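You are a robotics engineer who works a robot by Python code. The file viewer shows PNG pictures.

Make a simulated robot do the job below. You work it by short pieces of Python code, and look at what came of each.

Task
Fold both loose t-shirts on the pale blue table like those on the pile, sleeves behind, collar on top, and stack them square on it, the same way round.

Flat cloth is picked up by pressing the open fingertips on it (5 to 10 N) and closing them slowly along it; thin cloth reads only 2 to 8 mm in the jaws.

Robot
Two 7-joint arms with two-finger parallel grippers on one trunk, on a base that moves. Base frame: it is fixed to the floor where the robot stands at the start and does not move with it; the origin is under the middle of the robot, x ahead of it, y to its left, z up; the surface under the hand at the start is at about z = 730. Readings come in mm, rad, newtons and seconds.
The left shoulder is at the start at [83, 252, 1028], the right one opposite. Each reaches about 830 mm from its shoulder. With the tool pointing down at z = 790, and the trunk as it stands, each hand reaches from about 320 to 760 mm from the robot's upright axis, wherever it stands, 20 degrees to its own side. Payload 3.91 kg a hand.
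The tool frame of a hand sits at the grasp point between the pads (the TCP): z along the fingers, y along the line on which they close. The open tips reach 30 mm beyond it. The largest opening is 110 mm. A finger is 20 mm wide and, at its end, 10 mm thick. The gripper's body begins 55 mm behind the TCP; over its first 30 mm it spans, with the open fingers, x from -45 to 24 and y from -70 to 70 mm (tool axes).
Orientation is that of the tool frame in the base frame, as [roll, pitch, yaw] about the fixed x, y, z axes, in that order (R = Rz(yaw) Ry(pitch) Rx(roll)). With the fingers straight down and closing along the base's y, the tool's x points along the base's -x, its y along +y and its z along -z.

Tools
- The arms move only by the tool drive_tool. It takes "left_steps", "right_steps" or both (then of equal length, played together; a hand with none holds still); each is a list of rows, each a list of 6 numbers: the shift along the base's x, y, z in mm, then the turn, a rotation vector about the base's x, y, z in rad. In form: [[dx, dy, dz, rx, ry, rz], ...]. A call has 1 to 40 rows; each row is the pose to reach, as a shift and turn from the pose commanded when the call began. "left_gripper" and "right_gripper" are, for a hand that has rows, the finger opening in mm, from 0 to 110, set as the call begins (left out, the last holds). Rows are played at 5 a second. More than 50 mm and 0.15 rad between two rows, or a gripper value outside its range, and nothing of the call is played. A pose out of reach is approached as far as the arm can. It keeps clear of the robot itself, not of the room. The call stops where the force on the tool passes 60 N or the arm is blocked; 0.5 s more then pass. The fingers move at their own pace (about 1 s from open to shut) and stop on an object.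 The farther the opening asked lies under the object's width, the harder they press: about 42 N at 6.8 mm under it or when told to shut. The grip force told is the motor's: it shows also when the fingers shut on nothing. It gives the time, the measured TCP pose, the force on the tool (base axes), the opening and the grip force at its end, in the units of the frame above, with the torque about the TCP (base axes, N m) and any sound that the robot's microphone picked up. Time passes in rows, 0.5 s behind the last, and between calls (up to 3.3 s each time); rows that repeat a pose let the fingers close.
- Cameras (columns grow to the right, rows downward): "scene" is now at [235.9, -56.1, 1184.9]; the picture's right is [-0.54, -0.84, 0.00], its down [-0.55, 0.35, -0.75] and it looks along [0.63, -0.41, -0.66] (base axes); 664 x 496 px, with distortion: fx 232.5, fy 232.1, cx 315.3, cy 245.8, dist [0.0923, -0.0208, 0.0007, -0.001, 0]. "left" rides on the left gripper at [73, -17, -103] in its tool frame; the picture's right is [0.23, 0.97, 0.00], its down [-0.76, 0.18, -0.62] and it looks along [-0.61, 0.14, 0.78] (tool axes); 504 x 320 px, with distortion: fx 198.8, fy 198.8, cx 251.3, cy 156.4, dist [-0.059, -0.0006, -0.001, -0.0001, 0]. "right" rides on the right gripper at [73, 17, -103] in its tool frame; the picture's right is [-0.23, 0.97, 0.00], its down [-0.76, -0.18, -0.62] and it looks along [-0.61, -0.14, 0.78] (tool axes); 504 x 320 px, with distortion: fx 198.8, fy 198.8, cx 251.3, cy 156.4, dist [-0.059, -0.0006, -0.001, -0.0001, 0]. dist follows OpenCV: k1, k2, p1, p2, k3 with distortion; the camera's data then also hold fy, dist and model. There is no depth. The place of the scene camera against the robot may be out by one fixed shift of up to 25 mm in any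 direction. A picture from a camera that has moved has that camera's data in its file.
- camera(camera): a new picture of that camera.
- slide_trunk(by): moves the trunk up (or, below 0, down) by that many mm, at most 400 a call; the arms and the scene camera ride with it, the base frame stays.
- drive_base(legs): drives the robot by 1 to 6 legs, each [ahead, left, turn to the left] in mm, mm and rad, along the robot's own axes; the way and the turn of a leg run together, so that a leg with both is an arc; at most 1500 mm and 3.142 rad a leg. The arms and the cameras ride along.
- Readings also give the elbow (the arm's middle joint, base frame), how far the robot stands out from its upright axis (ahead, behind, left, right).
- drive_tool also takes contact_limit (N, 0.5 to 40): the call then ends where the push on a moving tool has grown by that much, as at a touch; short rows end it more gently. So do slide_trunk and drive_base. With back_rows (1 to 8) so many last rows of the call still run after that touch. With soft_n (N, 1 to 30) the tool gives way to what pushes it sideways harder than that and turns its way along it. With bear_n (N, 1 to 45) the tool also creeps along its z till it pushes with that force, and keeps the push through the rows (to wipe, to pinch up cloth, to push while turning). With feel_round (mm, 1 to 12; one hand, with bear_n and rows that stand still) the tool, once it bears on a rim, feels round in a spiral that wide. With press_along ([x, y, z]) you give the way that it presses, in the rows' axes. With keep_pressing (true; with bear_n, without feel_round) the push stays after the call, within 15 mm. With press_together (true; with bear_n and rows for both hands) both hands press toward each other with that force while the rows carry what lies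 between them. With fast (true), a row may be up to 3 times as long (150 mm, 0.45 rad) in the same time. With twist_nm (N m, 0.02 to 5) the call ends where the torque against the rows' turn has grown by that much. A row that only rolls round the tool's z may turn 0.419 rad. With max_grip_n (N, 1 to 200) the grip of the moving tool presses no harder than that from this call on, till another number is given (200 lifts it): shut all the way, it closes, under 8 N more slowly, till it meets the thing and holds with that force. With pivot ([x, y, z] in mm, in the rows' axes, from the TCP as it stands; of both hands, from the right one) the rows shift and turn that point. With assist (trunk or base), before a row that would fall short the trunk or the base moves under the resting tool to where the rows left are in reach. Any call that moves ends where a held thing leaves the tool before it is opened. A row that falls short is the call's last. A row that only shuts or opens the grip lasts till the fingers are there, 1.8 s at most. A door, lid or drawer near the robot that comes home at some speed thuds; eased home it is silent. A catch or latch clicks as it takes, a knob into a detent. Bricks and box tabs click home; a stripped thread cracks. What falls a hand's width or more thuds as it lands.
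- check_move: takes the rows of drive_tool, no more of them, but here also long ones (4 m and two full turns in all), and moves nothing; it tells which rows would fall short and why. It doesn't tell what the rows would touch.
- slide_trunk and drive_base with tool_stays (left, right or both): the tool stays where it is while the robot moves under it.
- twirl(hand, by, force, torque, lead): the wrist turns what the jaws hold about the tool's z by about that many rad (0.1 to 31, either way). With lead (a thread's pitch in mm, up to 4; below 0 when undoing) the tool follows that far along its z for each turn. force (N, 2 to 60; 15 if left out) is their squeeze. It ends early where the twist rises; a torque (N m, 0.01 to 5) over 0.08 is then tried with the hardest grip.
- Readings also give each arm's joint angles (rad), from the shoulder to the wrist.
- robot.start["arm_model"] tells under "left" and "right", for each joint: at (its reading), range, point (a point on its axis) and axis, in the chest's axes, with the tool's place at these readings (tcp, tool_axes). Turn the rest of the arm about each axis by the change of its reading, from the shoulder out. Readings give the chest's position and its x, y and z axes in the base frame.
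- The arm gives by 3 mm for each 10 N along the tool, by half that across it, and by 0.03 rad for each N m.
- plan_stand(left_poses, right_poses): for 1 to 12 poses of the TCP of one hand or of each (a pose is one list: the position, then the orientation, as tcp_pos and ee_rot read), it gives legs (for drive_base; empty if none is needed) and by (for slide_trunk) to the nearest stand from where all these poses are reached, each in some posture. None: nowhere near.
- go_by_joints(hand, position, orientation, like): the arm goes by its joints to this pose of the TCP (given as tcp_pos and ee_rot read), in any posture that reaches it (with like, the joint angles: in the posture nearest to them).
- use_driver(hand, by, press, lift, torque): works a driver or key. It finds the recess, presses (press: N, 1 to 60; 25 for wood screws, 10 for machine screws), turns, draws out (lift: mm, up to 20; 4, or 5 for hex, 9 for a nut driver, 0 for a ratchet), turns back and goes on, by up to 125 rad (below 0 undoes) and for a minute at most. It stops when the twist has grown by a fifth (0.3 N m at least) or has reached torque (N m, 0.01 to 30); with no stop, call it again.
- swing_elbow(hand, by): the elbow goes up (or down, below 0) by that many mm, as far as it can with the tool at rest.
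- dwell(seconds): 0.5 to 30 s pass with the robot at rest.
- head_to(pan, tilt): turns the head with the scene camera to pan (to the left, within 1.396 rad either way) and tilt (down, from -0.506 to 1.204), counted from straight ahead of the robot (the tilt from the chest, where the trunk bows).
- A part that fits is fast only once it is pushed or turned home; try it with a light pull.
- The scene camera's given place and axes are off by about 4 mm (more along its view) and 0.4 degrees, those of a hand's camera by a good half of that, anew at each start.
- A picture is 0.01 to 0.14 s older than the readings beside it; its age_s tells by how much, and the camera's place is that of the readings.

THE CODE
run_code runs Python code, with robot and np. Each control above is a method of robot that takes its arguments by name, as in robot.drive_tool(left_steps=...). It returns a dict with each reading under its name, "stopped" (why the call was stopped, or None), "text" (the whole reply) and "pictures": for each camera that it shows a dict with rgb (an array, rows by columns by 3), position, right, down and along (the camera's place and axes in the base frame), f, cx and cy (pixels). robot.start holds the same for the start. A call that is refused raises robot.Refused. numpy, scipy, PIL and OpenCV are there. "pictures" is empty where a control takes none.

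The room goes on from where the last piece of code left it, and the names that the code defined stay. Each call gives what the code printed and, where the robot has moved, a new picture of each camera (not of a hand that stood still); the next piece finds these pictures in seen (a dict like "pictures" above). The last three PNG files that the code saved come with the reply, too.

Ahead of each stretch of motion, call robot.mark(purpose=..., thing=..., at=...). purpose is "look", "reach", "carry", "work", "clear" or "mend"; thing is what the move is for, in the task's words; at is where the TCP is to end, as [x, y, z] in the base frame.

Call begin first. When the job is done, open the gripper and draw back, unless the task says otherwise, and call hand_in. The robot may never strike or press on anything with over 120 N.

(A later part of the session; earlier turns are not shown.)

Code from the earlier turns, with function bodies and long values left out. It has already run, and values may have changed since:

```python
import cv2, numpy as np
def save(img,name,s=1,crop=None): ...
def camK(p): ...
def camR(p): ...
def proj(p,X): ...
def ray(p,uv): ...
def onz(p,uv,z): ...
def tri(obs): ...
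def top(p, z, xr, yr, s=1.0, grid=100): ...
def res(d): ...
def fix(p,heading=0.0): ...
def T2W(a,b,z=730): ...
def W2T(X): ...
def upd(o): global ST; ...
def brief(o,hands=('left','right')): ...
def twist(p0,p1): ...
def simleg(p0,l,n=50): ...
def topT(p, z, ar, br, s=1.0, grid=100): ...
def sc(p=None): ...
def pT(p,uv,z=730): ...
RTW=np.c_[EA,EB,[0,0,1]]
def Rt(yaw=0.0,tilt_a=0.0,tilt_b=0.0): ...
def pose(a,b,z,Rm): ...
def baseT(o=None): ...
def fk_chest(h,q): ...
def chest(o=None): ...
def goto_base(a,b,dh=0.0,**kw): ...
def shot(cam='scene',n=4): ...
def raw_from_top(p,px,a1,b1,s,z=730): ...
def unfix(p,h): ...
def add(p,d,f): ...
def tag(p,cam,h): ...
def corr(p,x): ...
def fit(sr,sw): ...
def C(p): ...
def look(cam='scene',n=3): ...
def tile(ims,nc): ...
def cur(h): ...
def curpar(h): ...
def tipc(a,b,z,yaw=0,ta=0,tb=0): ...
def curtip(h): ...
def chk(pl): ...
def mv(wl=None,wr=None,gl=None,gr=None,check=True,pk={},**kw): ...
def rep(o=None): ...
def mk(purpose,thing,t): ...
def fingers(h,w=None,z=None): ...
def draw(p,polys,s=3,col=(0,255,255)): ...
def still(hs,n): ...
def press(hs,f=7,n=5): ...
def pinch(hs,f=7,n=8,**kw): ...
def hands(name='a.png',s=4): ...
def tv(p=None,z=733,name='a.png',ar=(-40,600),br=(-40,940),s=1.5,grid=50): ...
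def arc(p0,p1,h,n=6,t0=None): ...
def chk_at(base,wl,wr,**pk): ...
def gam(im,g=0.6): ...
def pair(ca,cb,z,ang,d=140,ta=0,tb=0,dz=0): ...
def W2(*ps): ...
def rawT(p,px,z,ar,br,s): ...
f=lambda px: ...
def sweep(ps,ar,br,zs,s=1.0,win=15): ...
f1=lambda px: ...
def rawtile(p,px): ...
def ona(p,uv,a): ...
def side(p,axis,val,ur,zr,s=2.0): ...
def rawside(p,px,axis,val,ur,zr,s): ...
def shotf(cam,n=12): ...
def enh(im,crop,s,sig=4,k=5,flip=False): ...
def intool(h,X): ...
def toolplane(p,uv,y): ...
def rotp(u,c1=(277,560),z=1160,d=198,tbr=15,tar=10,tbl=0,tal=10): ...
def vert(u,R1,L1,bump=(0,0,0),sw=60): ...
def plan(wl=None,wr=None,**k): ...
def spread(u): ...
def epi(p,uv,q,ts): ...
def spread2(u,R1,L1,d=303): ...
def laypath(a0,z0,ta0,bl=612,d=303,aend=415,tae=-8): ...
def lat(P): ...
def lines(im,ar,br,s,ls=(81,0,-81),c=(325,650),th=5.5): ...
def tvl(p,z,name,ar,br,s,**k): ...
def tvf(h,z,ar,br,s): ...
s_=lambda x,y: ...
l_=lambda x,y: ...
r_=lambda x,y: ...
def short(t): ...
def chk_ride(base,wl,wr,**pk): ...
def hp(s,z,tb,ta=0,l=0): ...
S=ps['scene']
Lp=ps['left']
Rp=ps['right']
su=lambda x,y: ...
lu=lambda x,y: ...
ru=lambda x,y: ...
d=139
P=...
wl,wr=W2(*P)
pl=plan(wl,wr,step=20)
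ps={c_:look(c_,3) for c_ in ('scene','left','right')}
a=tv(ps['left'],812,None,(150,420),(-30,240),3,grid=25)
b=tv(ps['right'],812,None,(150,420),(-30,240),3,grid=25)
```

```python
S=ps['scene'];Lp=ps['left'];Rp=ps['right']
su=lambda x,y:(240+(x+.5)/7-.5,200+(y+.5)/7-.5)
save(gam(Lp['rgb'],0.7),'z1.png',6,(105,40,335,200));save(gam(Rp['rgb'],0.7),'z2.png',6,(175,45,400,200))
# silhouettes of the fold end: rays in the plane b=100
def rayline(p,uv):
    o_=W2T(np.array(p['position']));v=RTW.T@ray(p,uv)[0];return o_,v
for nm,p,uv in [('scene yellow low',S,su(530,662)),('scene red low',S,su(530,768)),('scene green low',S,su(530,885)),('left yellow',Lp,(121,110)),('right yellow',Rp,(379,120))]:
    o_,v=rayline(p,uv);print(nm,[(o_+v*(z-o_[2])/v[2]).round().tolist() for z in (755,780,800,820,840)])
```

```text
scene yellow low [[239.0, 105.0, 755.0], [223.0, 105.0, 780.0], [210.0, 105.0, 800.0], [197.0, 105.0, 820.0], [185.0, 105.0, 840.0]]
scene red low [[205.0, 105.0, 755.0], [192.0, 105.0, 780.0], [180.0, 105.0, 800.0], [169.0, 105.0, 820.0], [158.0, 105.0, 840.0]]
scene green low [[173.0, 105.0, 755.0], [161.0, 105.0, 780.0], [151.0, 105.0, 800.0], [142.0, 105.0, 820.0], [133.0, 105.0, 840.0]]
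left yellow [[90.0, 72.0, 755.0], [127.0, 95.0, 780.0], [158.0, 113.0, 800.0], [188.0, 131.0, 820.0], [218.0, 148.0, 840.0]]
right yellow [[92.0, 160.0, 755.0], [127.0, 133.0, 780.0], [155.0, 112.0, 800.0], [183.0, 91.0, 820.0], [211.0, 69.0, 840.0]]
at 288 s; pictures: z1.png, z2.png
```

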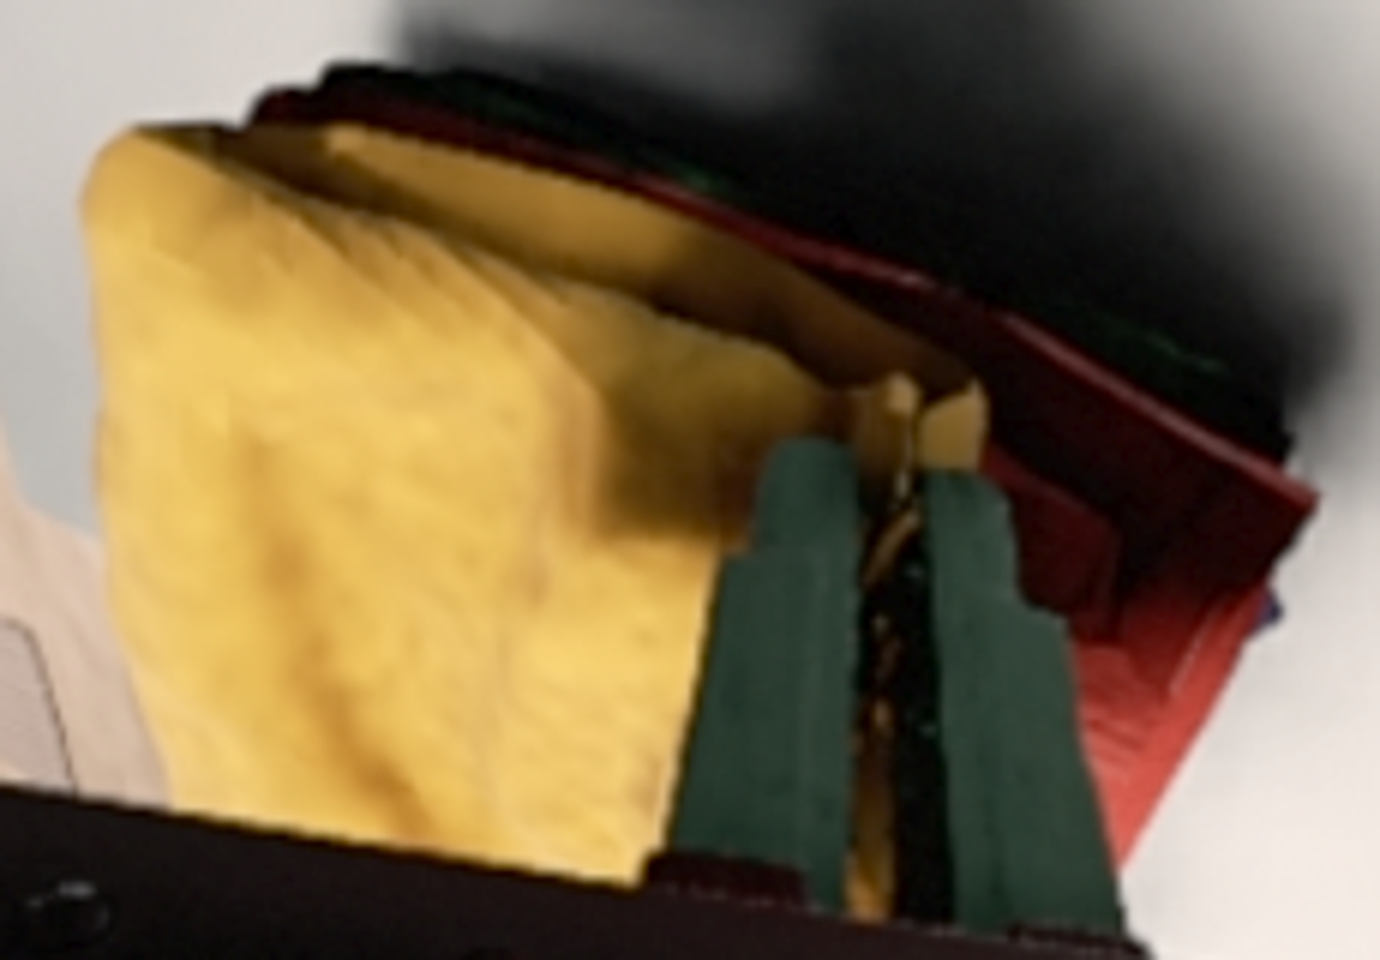

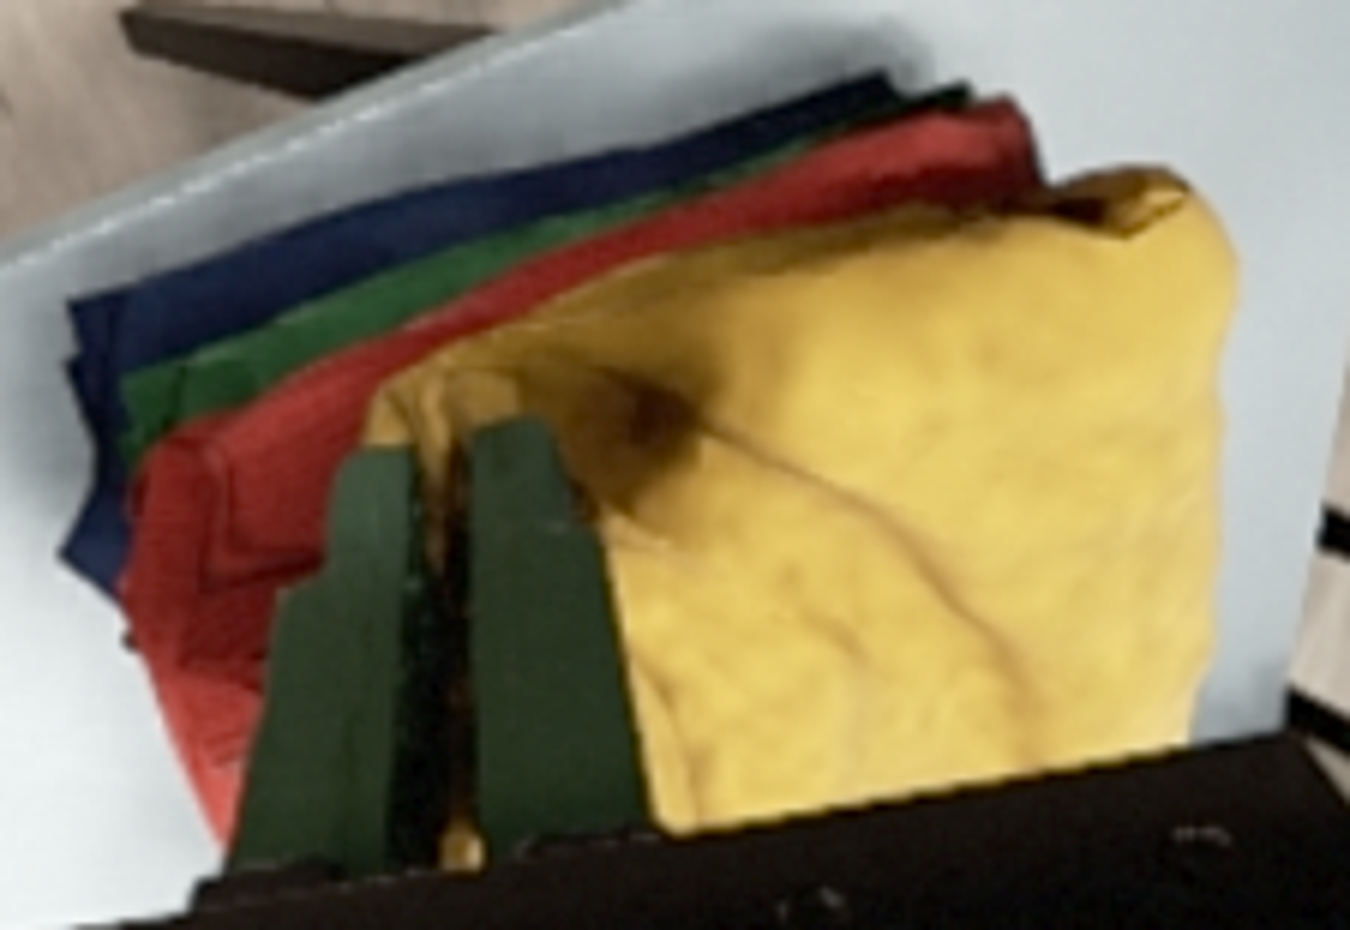

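```python
wl,wr=W2(pair(334,98.3,816,87.4,d,-25,0))
o=mv(wl,wr,pk=dict(nmin=2))
wl,wr=W2(pair(338,98,814,87.4,d,-24,0),pair(358,97,811,87.4,d,-20,0),pair(380,96,811,87.4,d,-14,0),pair(392,96,830,87.4,d+6,-8,0),pair(392,96,880,87.4,d+20,0,0))
pl=plan(wl,wr,step=14)
for k in pl: pl[k]=[[0]*6]+pl[k]
t=chk(pl);print(t)
if 'every row' in t:
    mk('clear','folded yellow t-shirt: let go',wl[-1])
    o=upd(robot.drive_tool(**pl,left_gripper=24,right_gripper=24));rep(o)
ps={c_:look(c_,4) for c_ in ('scene','left','right')}
a=tv(ps['left'],815,None,(150,420),(-30,240),3,grid=25);b=tv(ps['right'],815,None,(150,420),(-30,240),3,grid=25)
save(np.hstack([gam(a,0.8),gam(b,0.8)]),'z1.png')
save(gam(ps['scene']['rgb'],0.7),'z2.png',7,(240,200,400,345))
```

```text
t=291.1 stopped=None base=[-254.342, 104.736, -0.001] chest z=1041.4
  left: tip=[336.4, 168.0, 816.7, 267.5, -25.2, 0.1] F=[-0.8, 0.2, -0.5] w=6.8 g=36.9 q=[2.18, -0.07, -1.74, 0.51, -1.18, 1.88, 2.12] el=[155.0, 306.0, 1031.0]
  right: tip=[330.8, 29.0, 816.2, 87.4, -25.0, -0.1] F=[-0.1, 0.4, 1.3] w=6.0 g=37.9 q=[2.15, 0.04, -1.61, 0.68, 1.87, -1.88, -0.84] el=[160.0, -131.0, 1025.0]
  >> ["left joints allow a turn about the tool's z of: [5.061, -0.873]", "right joints allow a turn about the tool's z of: [3.84, -2.094]"]
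every row is in reach
t=293.9 stopped=None base=[-254.342, 104.736, -0.001] chest z=1041.0
  left: tip=[396.1, 176.2, 879.5, 267.4, 0.2, -0.4] F=[-0.4, 0.4, -0.6] w=23.8 g=0.1 q=[2.37, 0.12, -1.76, 0.9, -1.31, 1.57, 2.28] el=[153.0, 368.0, 1092.0]
  right: tip=[388.6, 16.6, 879.4, 87.3, -0.1, 0.0] F=[-0.1, -0.2, 0.5] w=23.8 g=0.2 q=[2.32, 0.2, -1.64, 1.0, 1.72, -1.62, -0.72] el=[155.0, -184.0, 1079.0]
  >> ["left joints allow a turn about the tool's z of: [5.236, -0.698]", "right joints allow a turn about the tool's z of: [3.665, -2.269]"]
at 294 s; pictures: scene, right, left, z1.png, z2.png
```

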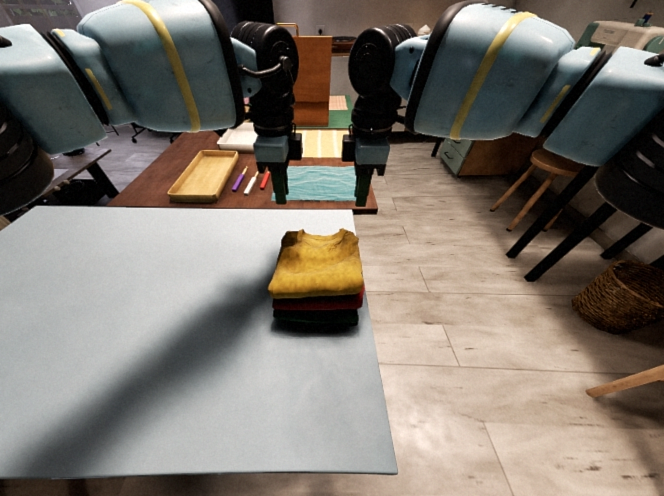

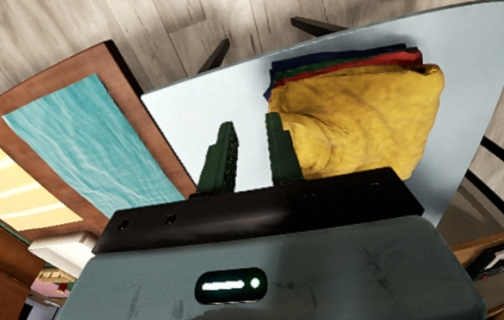

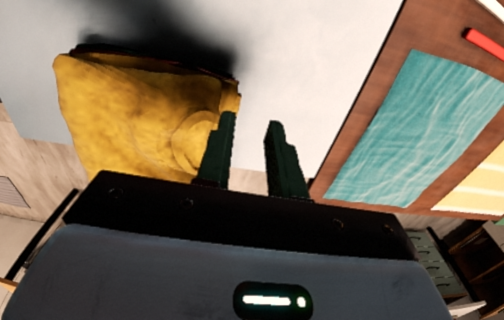

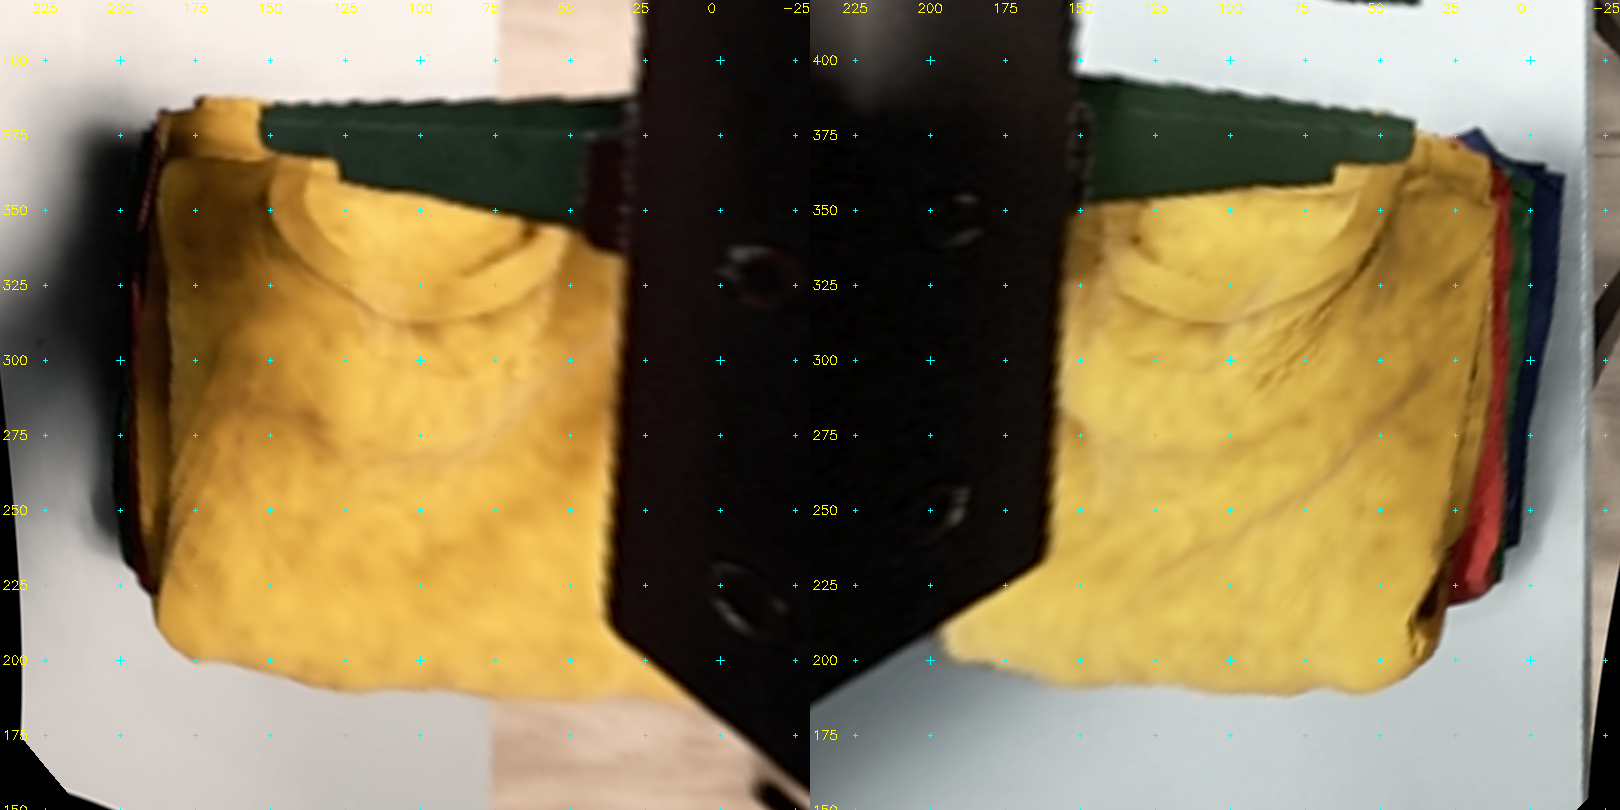

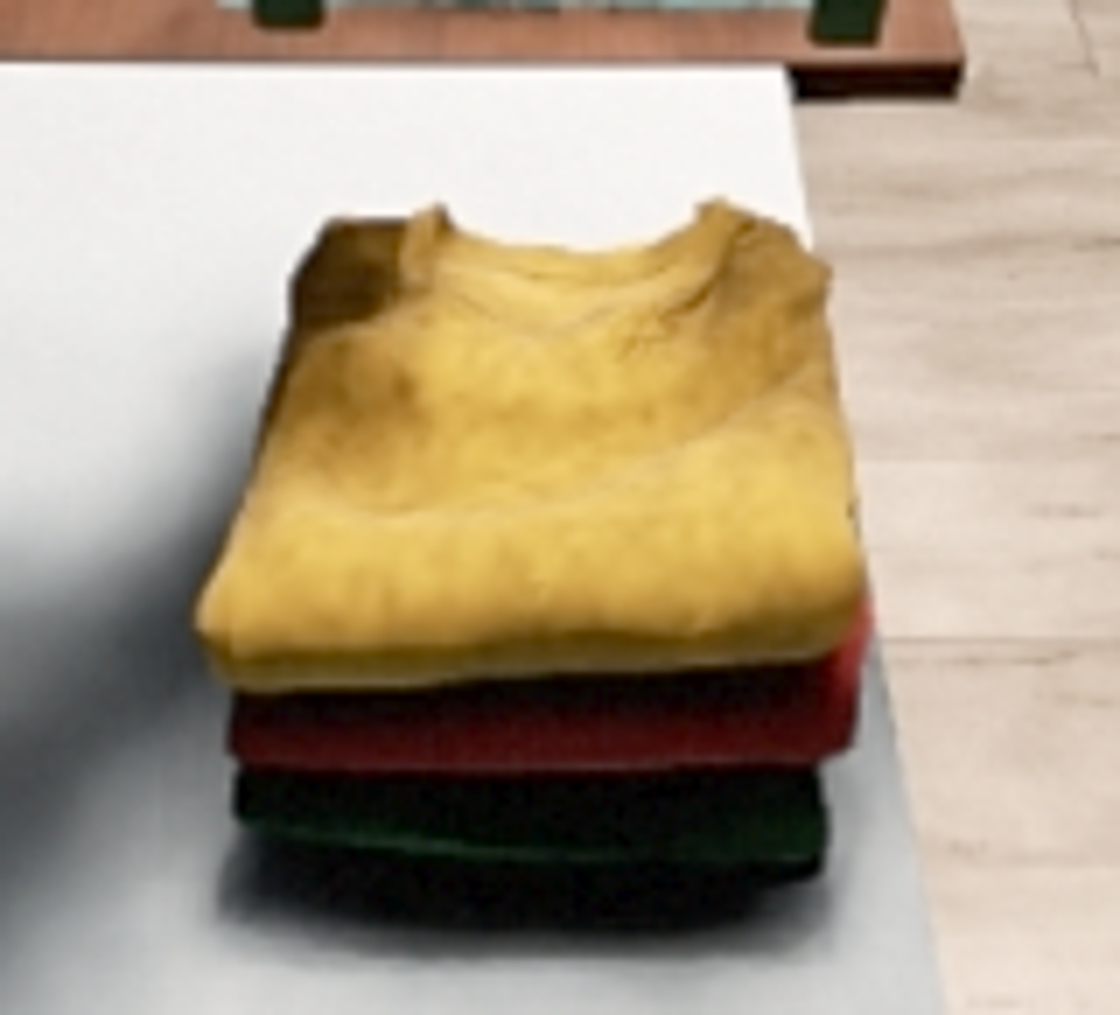

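```python
wl,wr=W2(pair(330,100,950,87.4,190,0,0),pair(130,103,1000,87.4,280,0,0))
mk('clear','hands away from the pile',wl[-1])
o=mv(wl,wr,gl=50,gr=50)
ps={c_:look(c_,5) for c_ in ('scene','left','right')}
a=tv(ps['left'],815,None,(150,420),(-30,240),3,grid=25);b=tv(ps['right'],815,None,(150,420),(-30,240),3,grid=25)
save(np.hstack([gam(a,0.8),gam(b,0.8)]),'z1.png')
save(gam(ps['scene']['rgb'],0.7),'z2.png',7,(240,200,400,345))
save(np.hstack([gam(draw(ps['left'],[],5)[200:1050,1150:2100],0.8),gam(draw(ps['right'],[],5)[200:1050,400:1350],0.8)]),'z3.png')
```

```text
t=296.0 stopped=None base=[-254.21, 104.685, -0.001] chest z=1041.1
  left: tip=[136.4, 242.6, 1000.1, 267.4, 0.0, 0.3] F=[-0.6, -0.1, -0.4] w=49.8 g=0.2 q=[2.74, 0.66, -1.6, 2.06, -1.02, 1.65, 2.93] el=[60.0, 538.0, 1182.0]
  right: tip=[123.8, -37.5, 1000.0, 87.2, -0.1, -0.2] F=[-0.2, -0.1, 0.3] w=49.8 g=0.1 q=[2.64, 0.69, -1.46, 2.1, 2.1, -1.73, -0.04] el=[72.0, -335.0, 1159.0]
  >> ["left joints allow a turn about the tool's z of: [6.109, -0.175]", "right joints allow a turn about the tool's z of: [3.142, -2.967]"]
at 296 s; pictures: scene, right, left, z1.png, z2.png, z3.png
```

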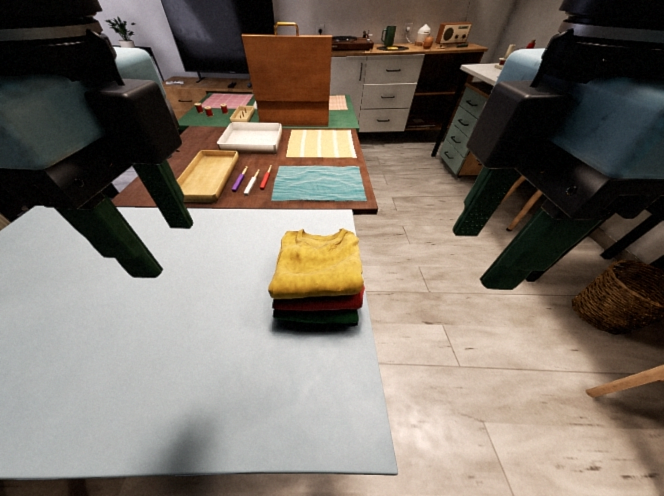

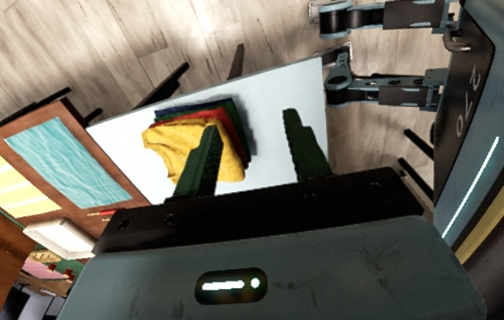

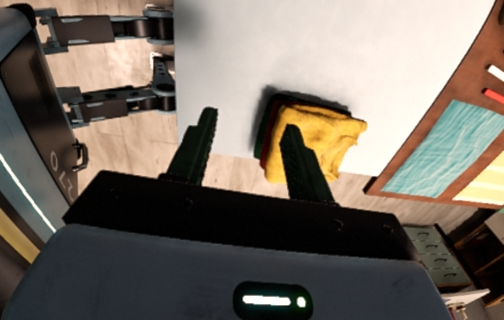

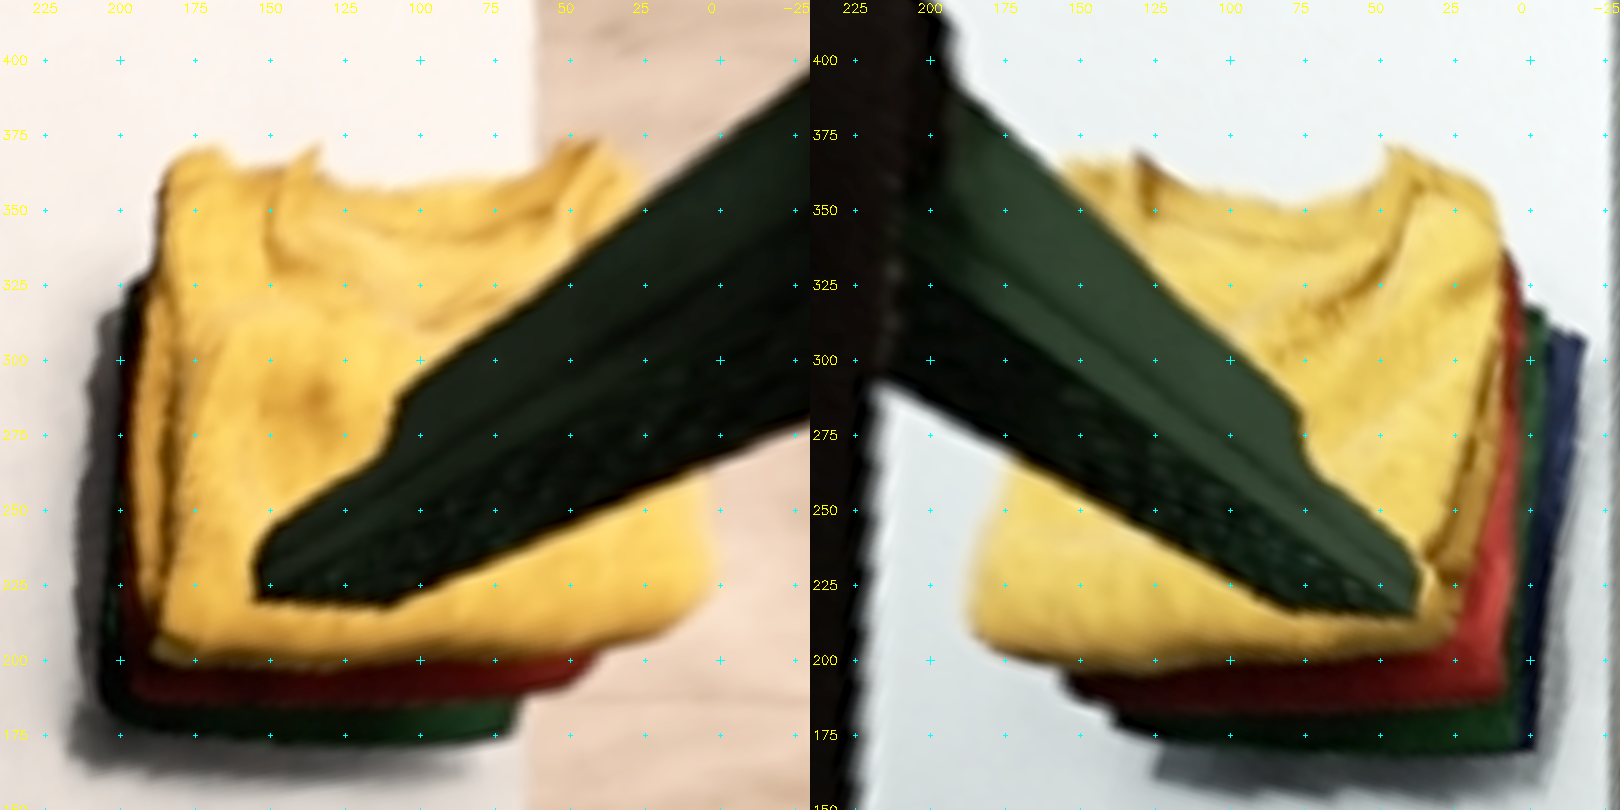

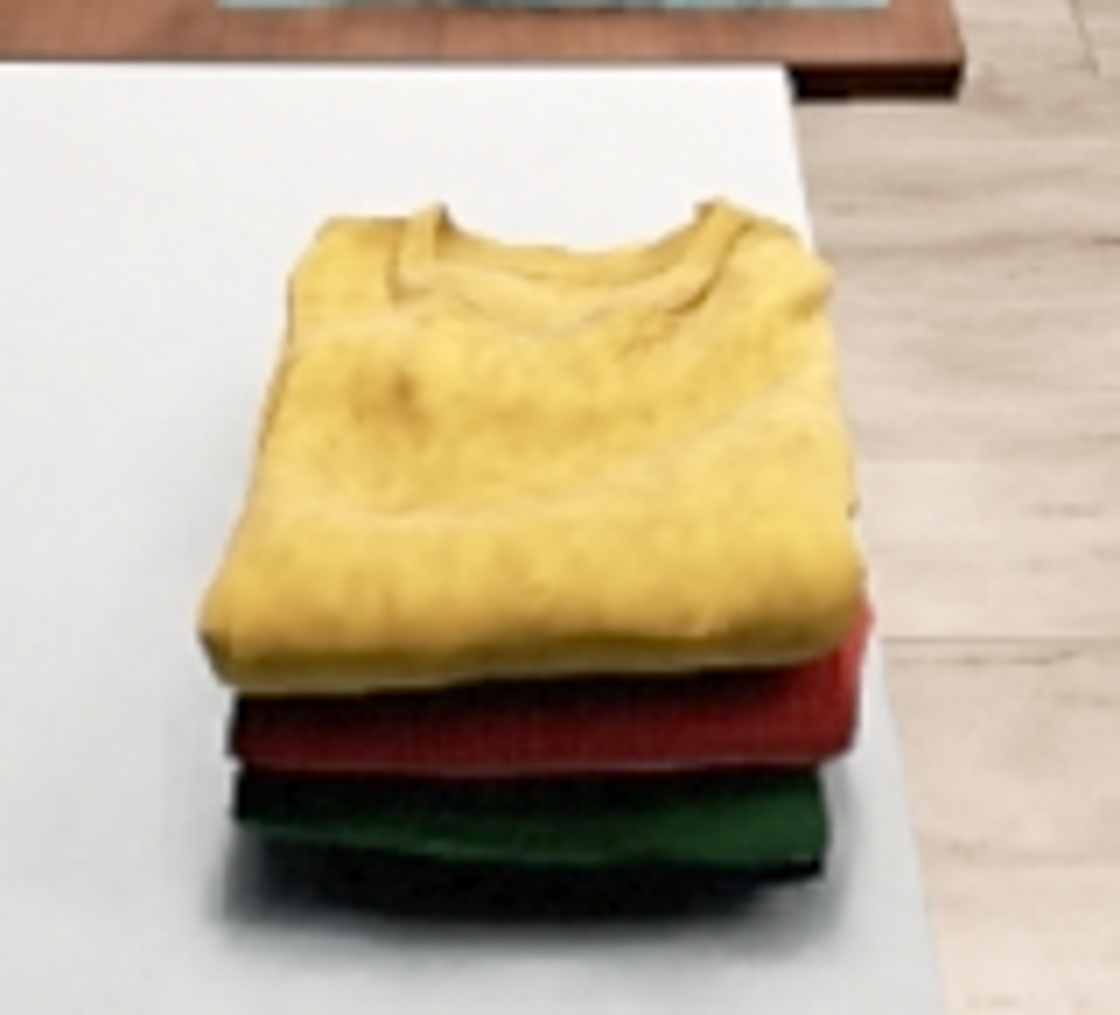

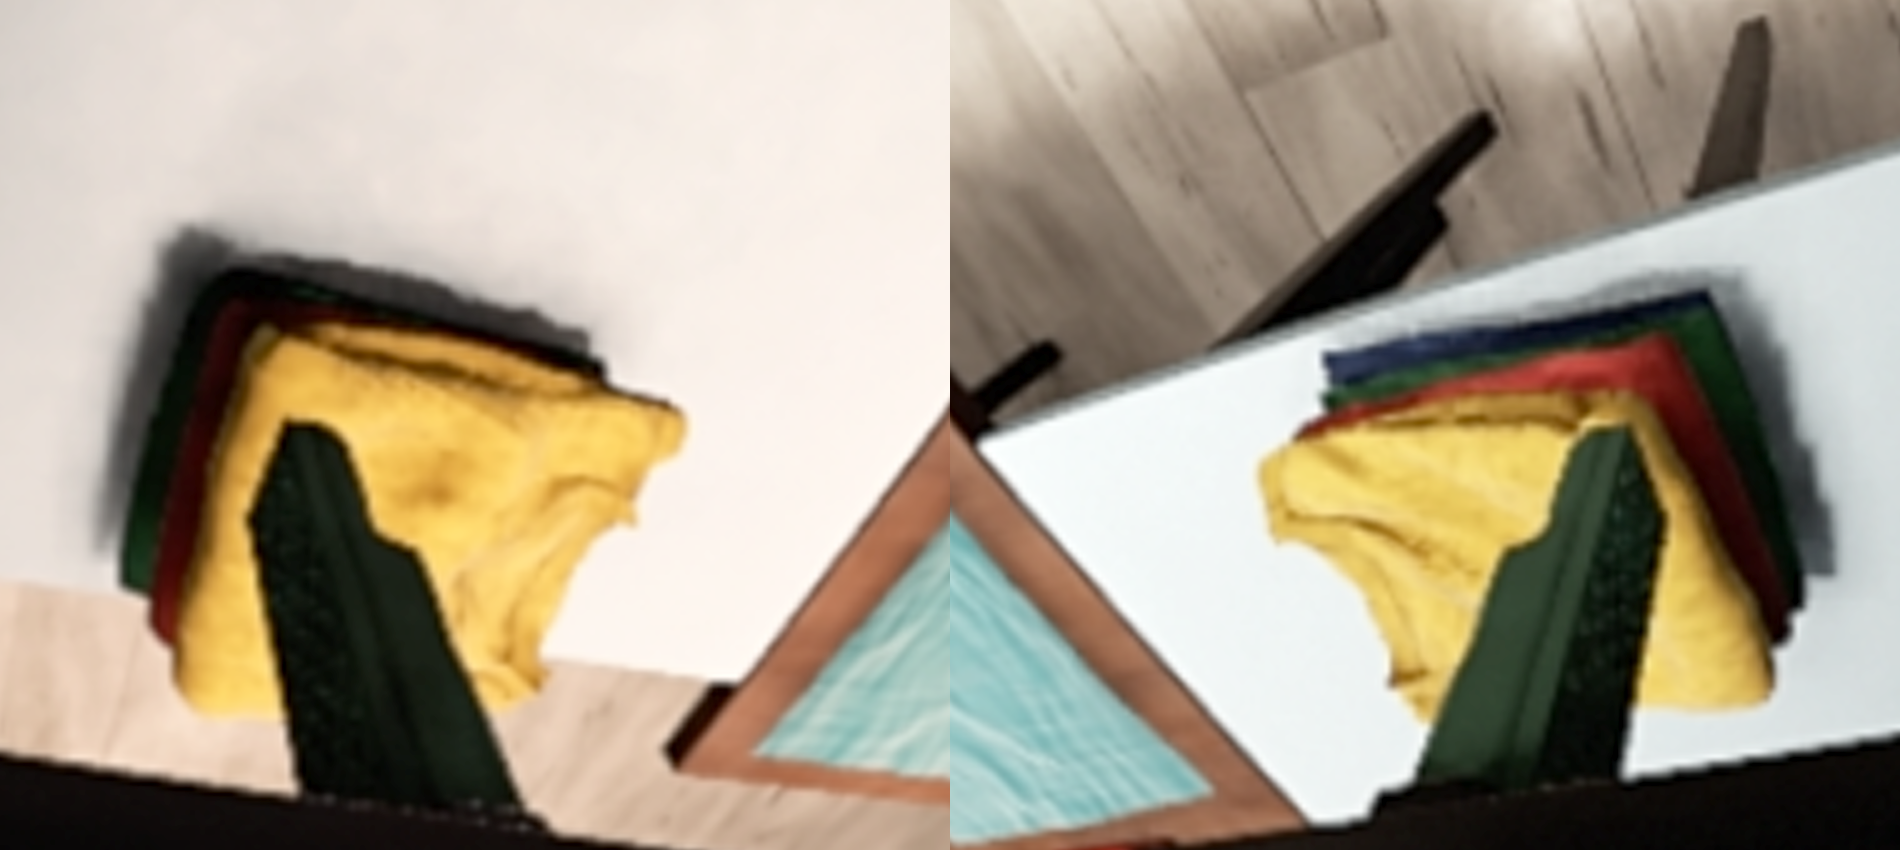

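```python
S=ps['scene'];Lp=ps['left'];Rp=ps['right']
su=lambda x,y:(240+(x+.5)/7-.5,200+(y+.5)/7-.5)
lu=lambda x,y:((1150+x+.5)/5-.5,(200+y+.5)/5-.5)
ru=lambda x,y:((400+x-950+.5)/5-.5,(200+y+.5)/5-.5)
for nm,ob in [('collar tip L',[(S,su(440,203)),(Lp,lu(636,526)),(Rp,ru(1390,686))]),('collar tip R',[(S,su(715,200)),(Lp,lu(541,688)),(Rp,ru(1278,541))]),
              ('yellow near L',[(S,su(205,635)),(Lp,lu(262,328)),(Rp,ru(1765,700))]),('yellow near R',[(S,su(862,600)),(Lp,lu(180,700)),(Rp,ru(1625,400))]),
              ('dimple',[(S,su(400,385)),(Lp,lu(440,494))]),('far L corner',[(S,su(325,220)),(Lp,lu(682,415))]),('far R corner',[(S,su(828,272)),(Rp,ru(1285,445))]),
              ('red near R',[(S,su(860,700)),(Rp,ru(1668,338))]),('green near R',[(S,su(826,845)),(Rp,ru(1700,305))]),('green near L',[(S,su(237,815)),(Lp,lu(222,280))])]:
    X,err=tri(ob);print(nm,W2T(X).round(),np.round(err,1))
for nm,p,uv in [('left cam, right silhouette',Lp,lu(235,716)),('right cam, left silhouette',Rp,ru(1720,710))]:
    o_,v=rayline(p,uv);print(nm,[(o_+v*(z-o_[2])/v[2]).round().tolist() for z in (815,825,835,845)])
```

```text
collar tip L [372. 133. 812.] [0.1 1.5 1.4]
collar tip R [370.  46. 817.] [0.9 1.8 0.9]
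yellow near L [207. 186. 814.] [2.3 4.6 2.4]
yellow near R [209.  24. 829.] [1.  0.8 1.5]
dimple [283. 140. 825.] [0. 0.]
far L corner [383. 173. 793.] [1.6 1.6]
far R corner [347.  12. 807.] [0.6 0.6]
red near R [197.  20. 797.] [4. 4.]
green near R [188.  26. 749.] [0.8 0.8]
green near L [194. 182. 755.] [2. 2.]
left cam, right silhouette [[240.0, 4.0, 815.0], [237.0, 14.0, 825.0], [233.0, 24.0, 835.0], [229.0, 33.0, 845.0]]
right cam, left silhouette [[231.0, 186.0, 815.0], [227.0, 176.0, 825.0], [223.0, 167.0, 835.0], [219.0, 158.0, 845.0]]
at 296 s; pictures: none, as the robot has not moved
```

Request:
hand_in()

```text
Handed in.
```

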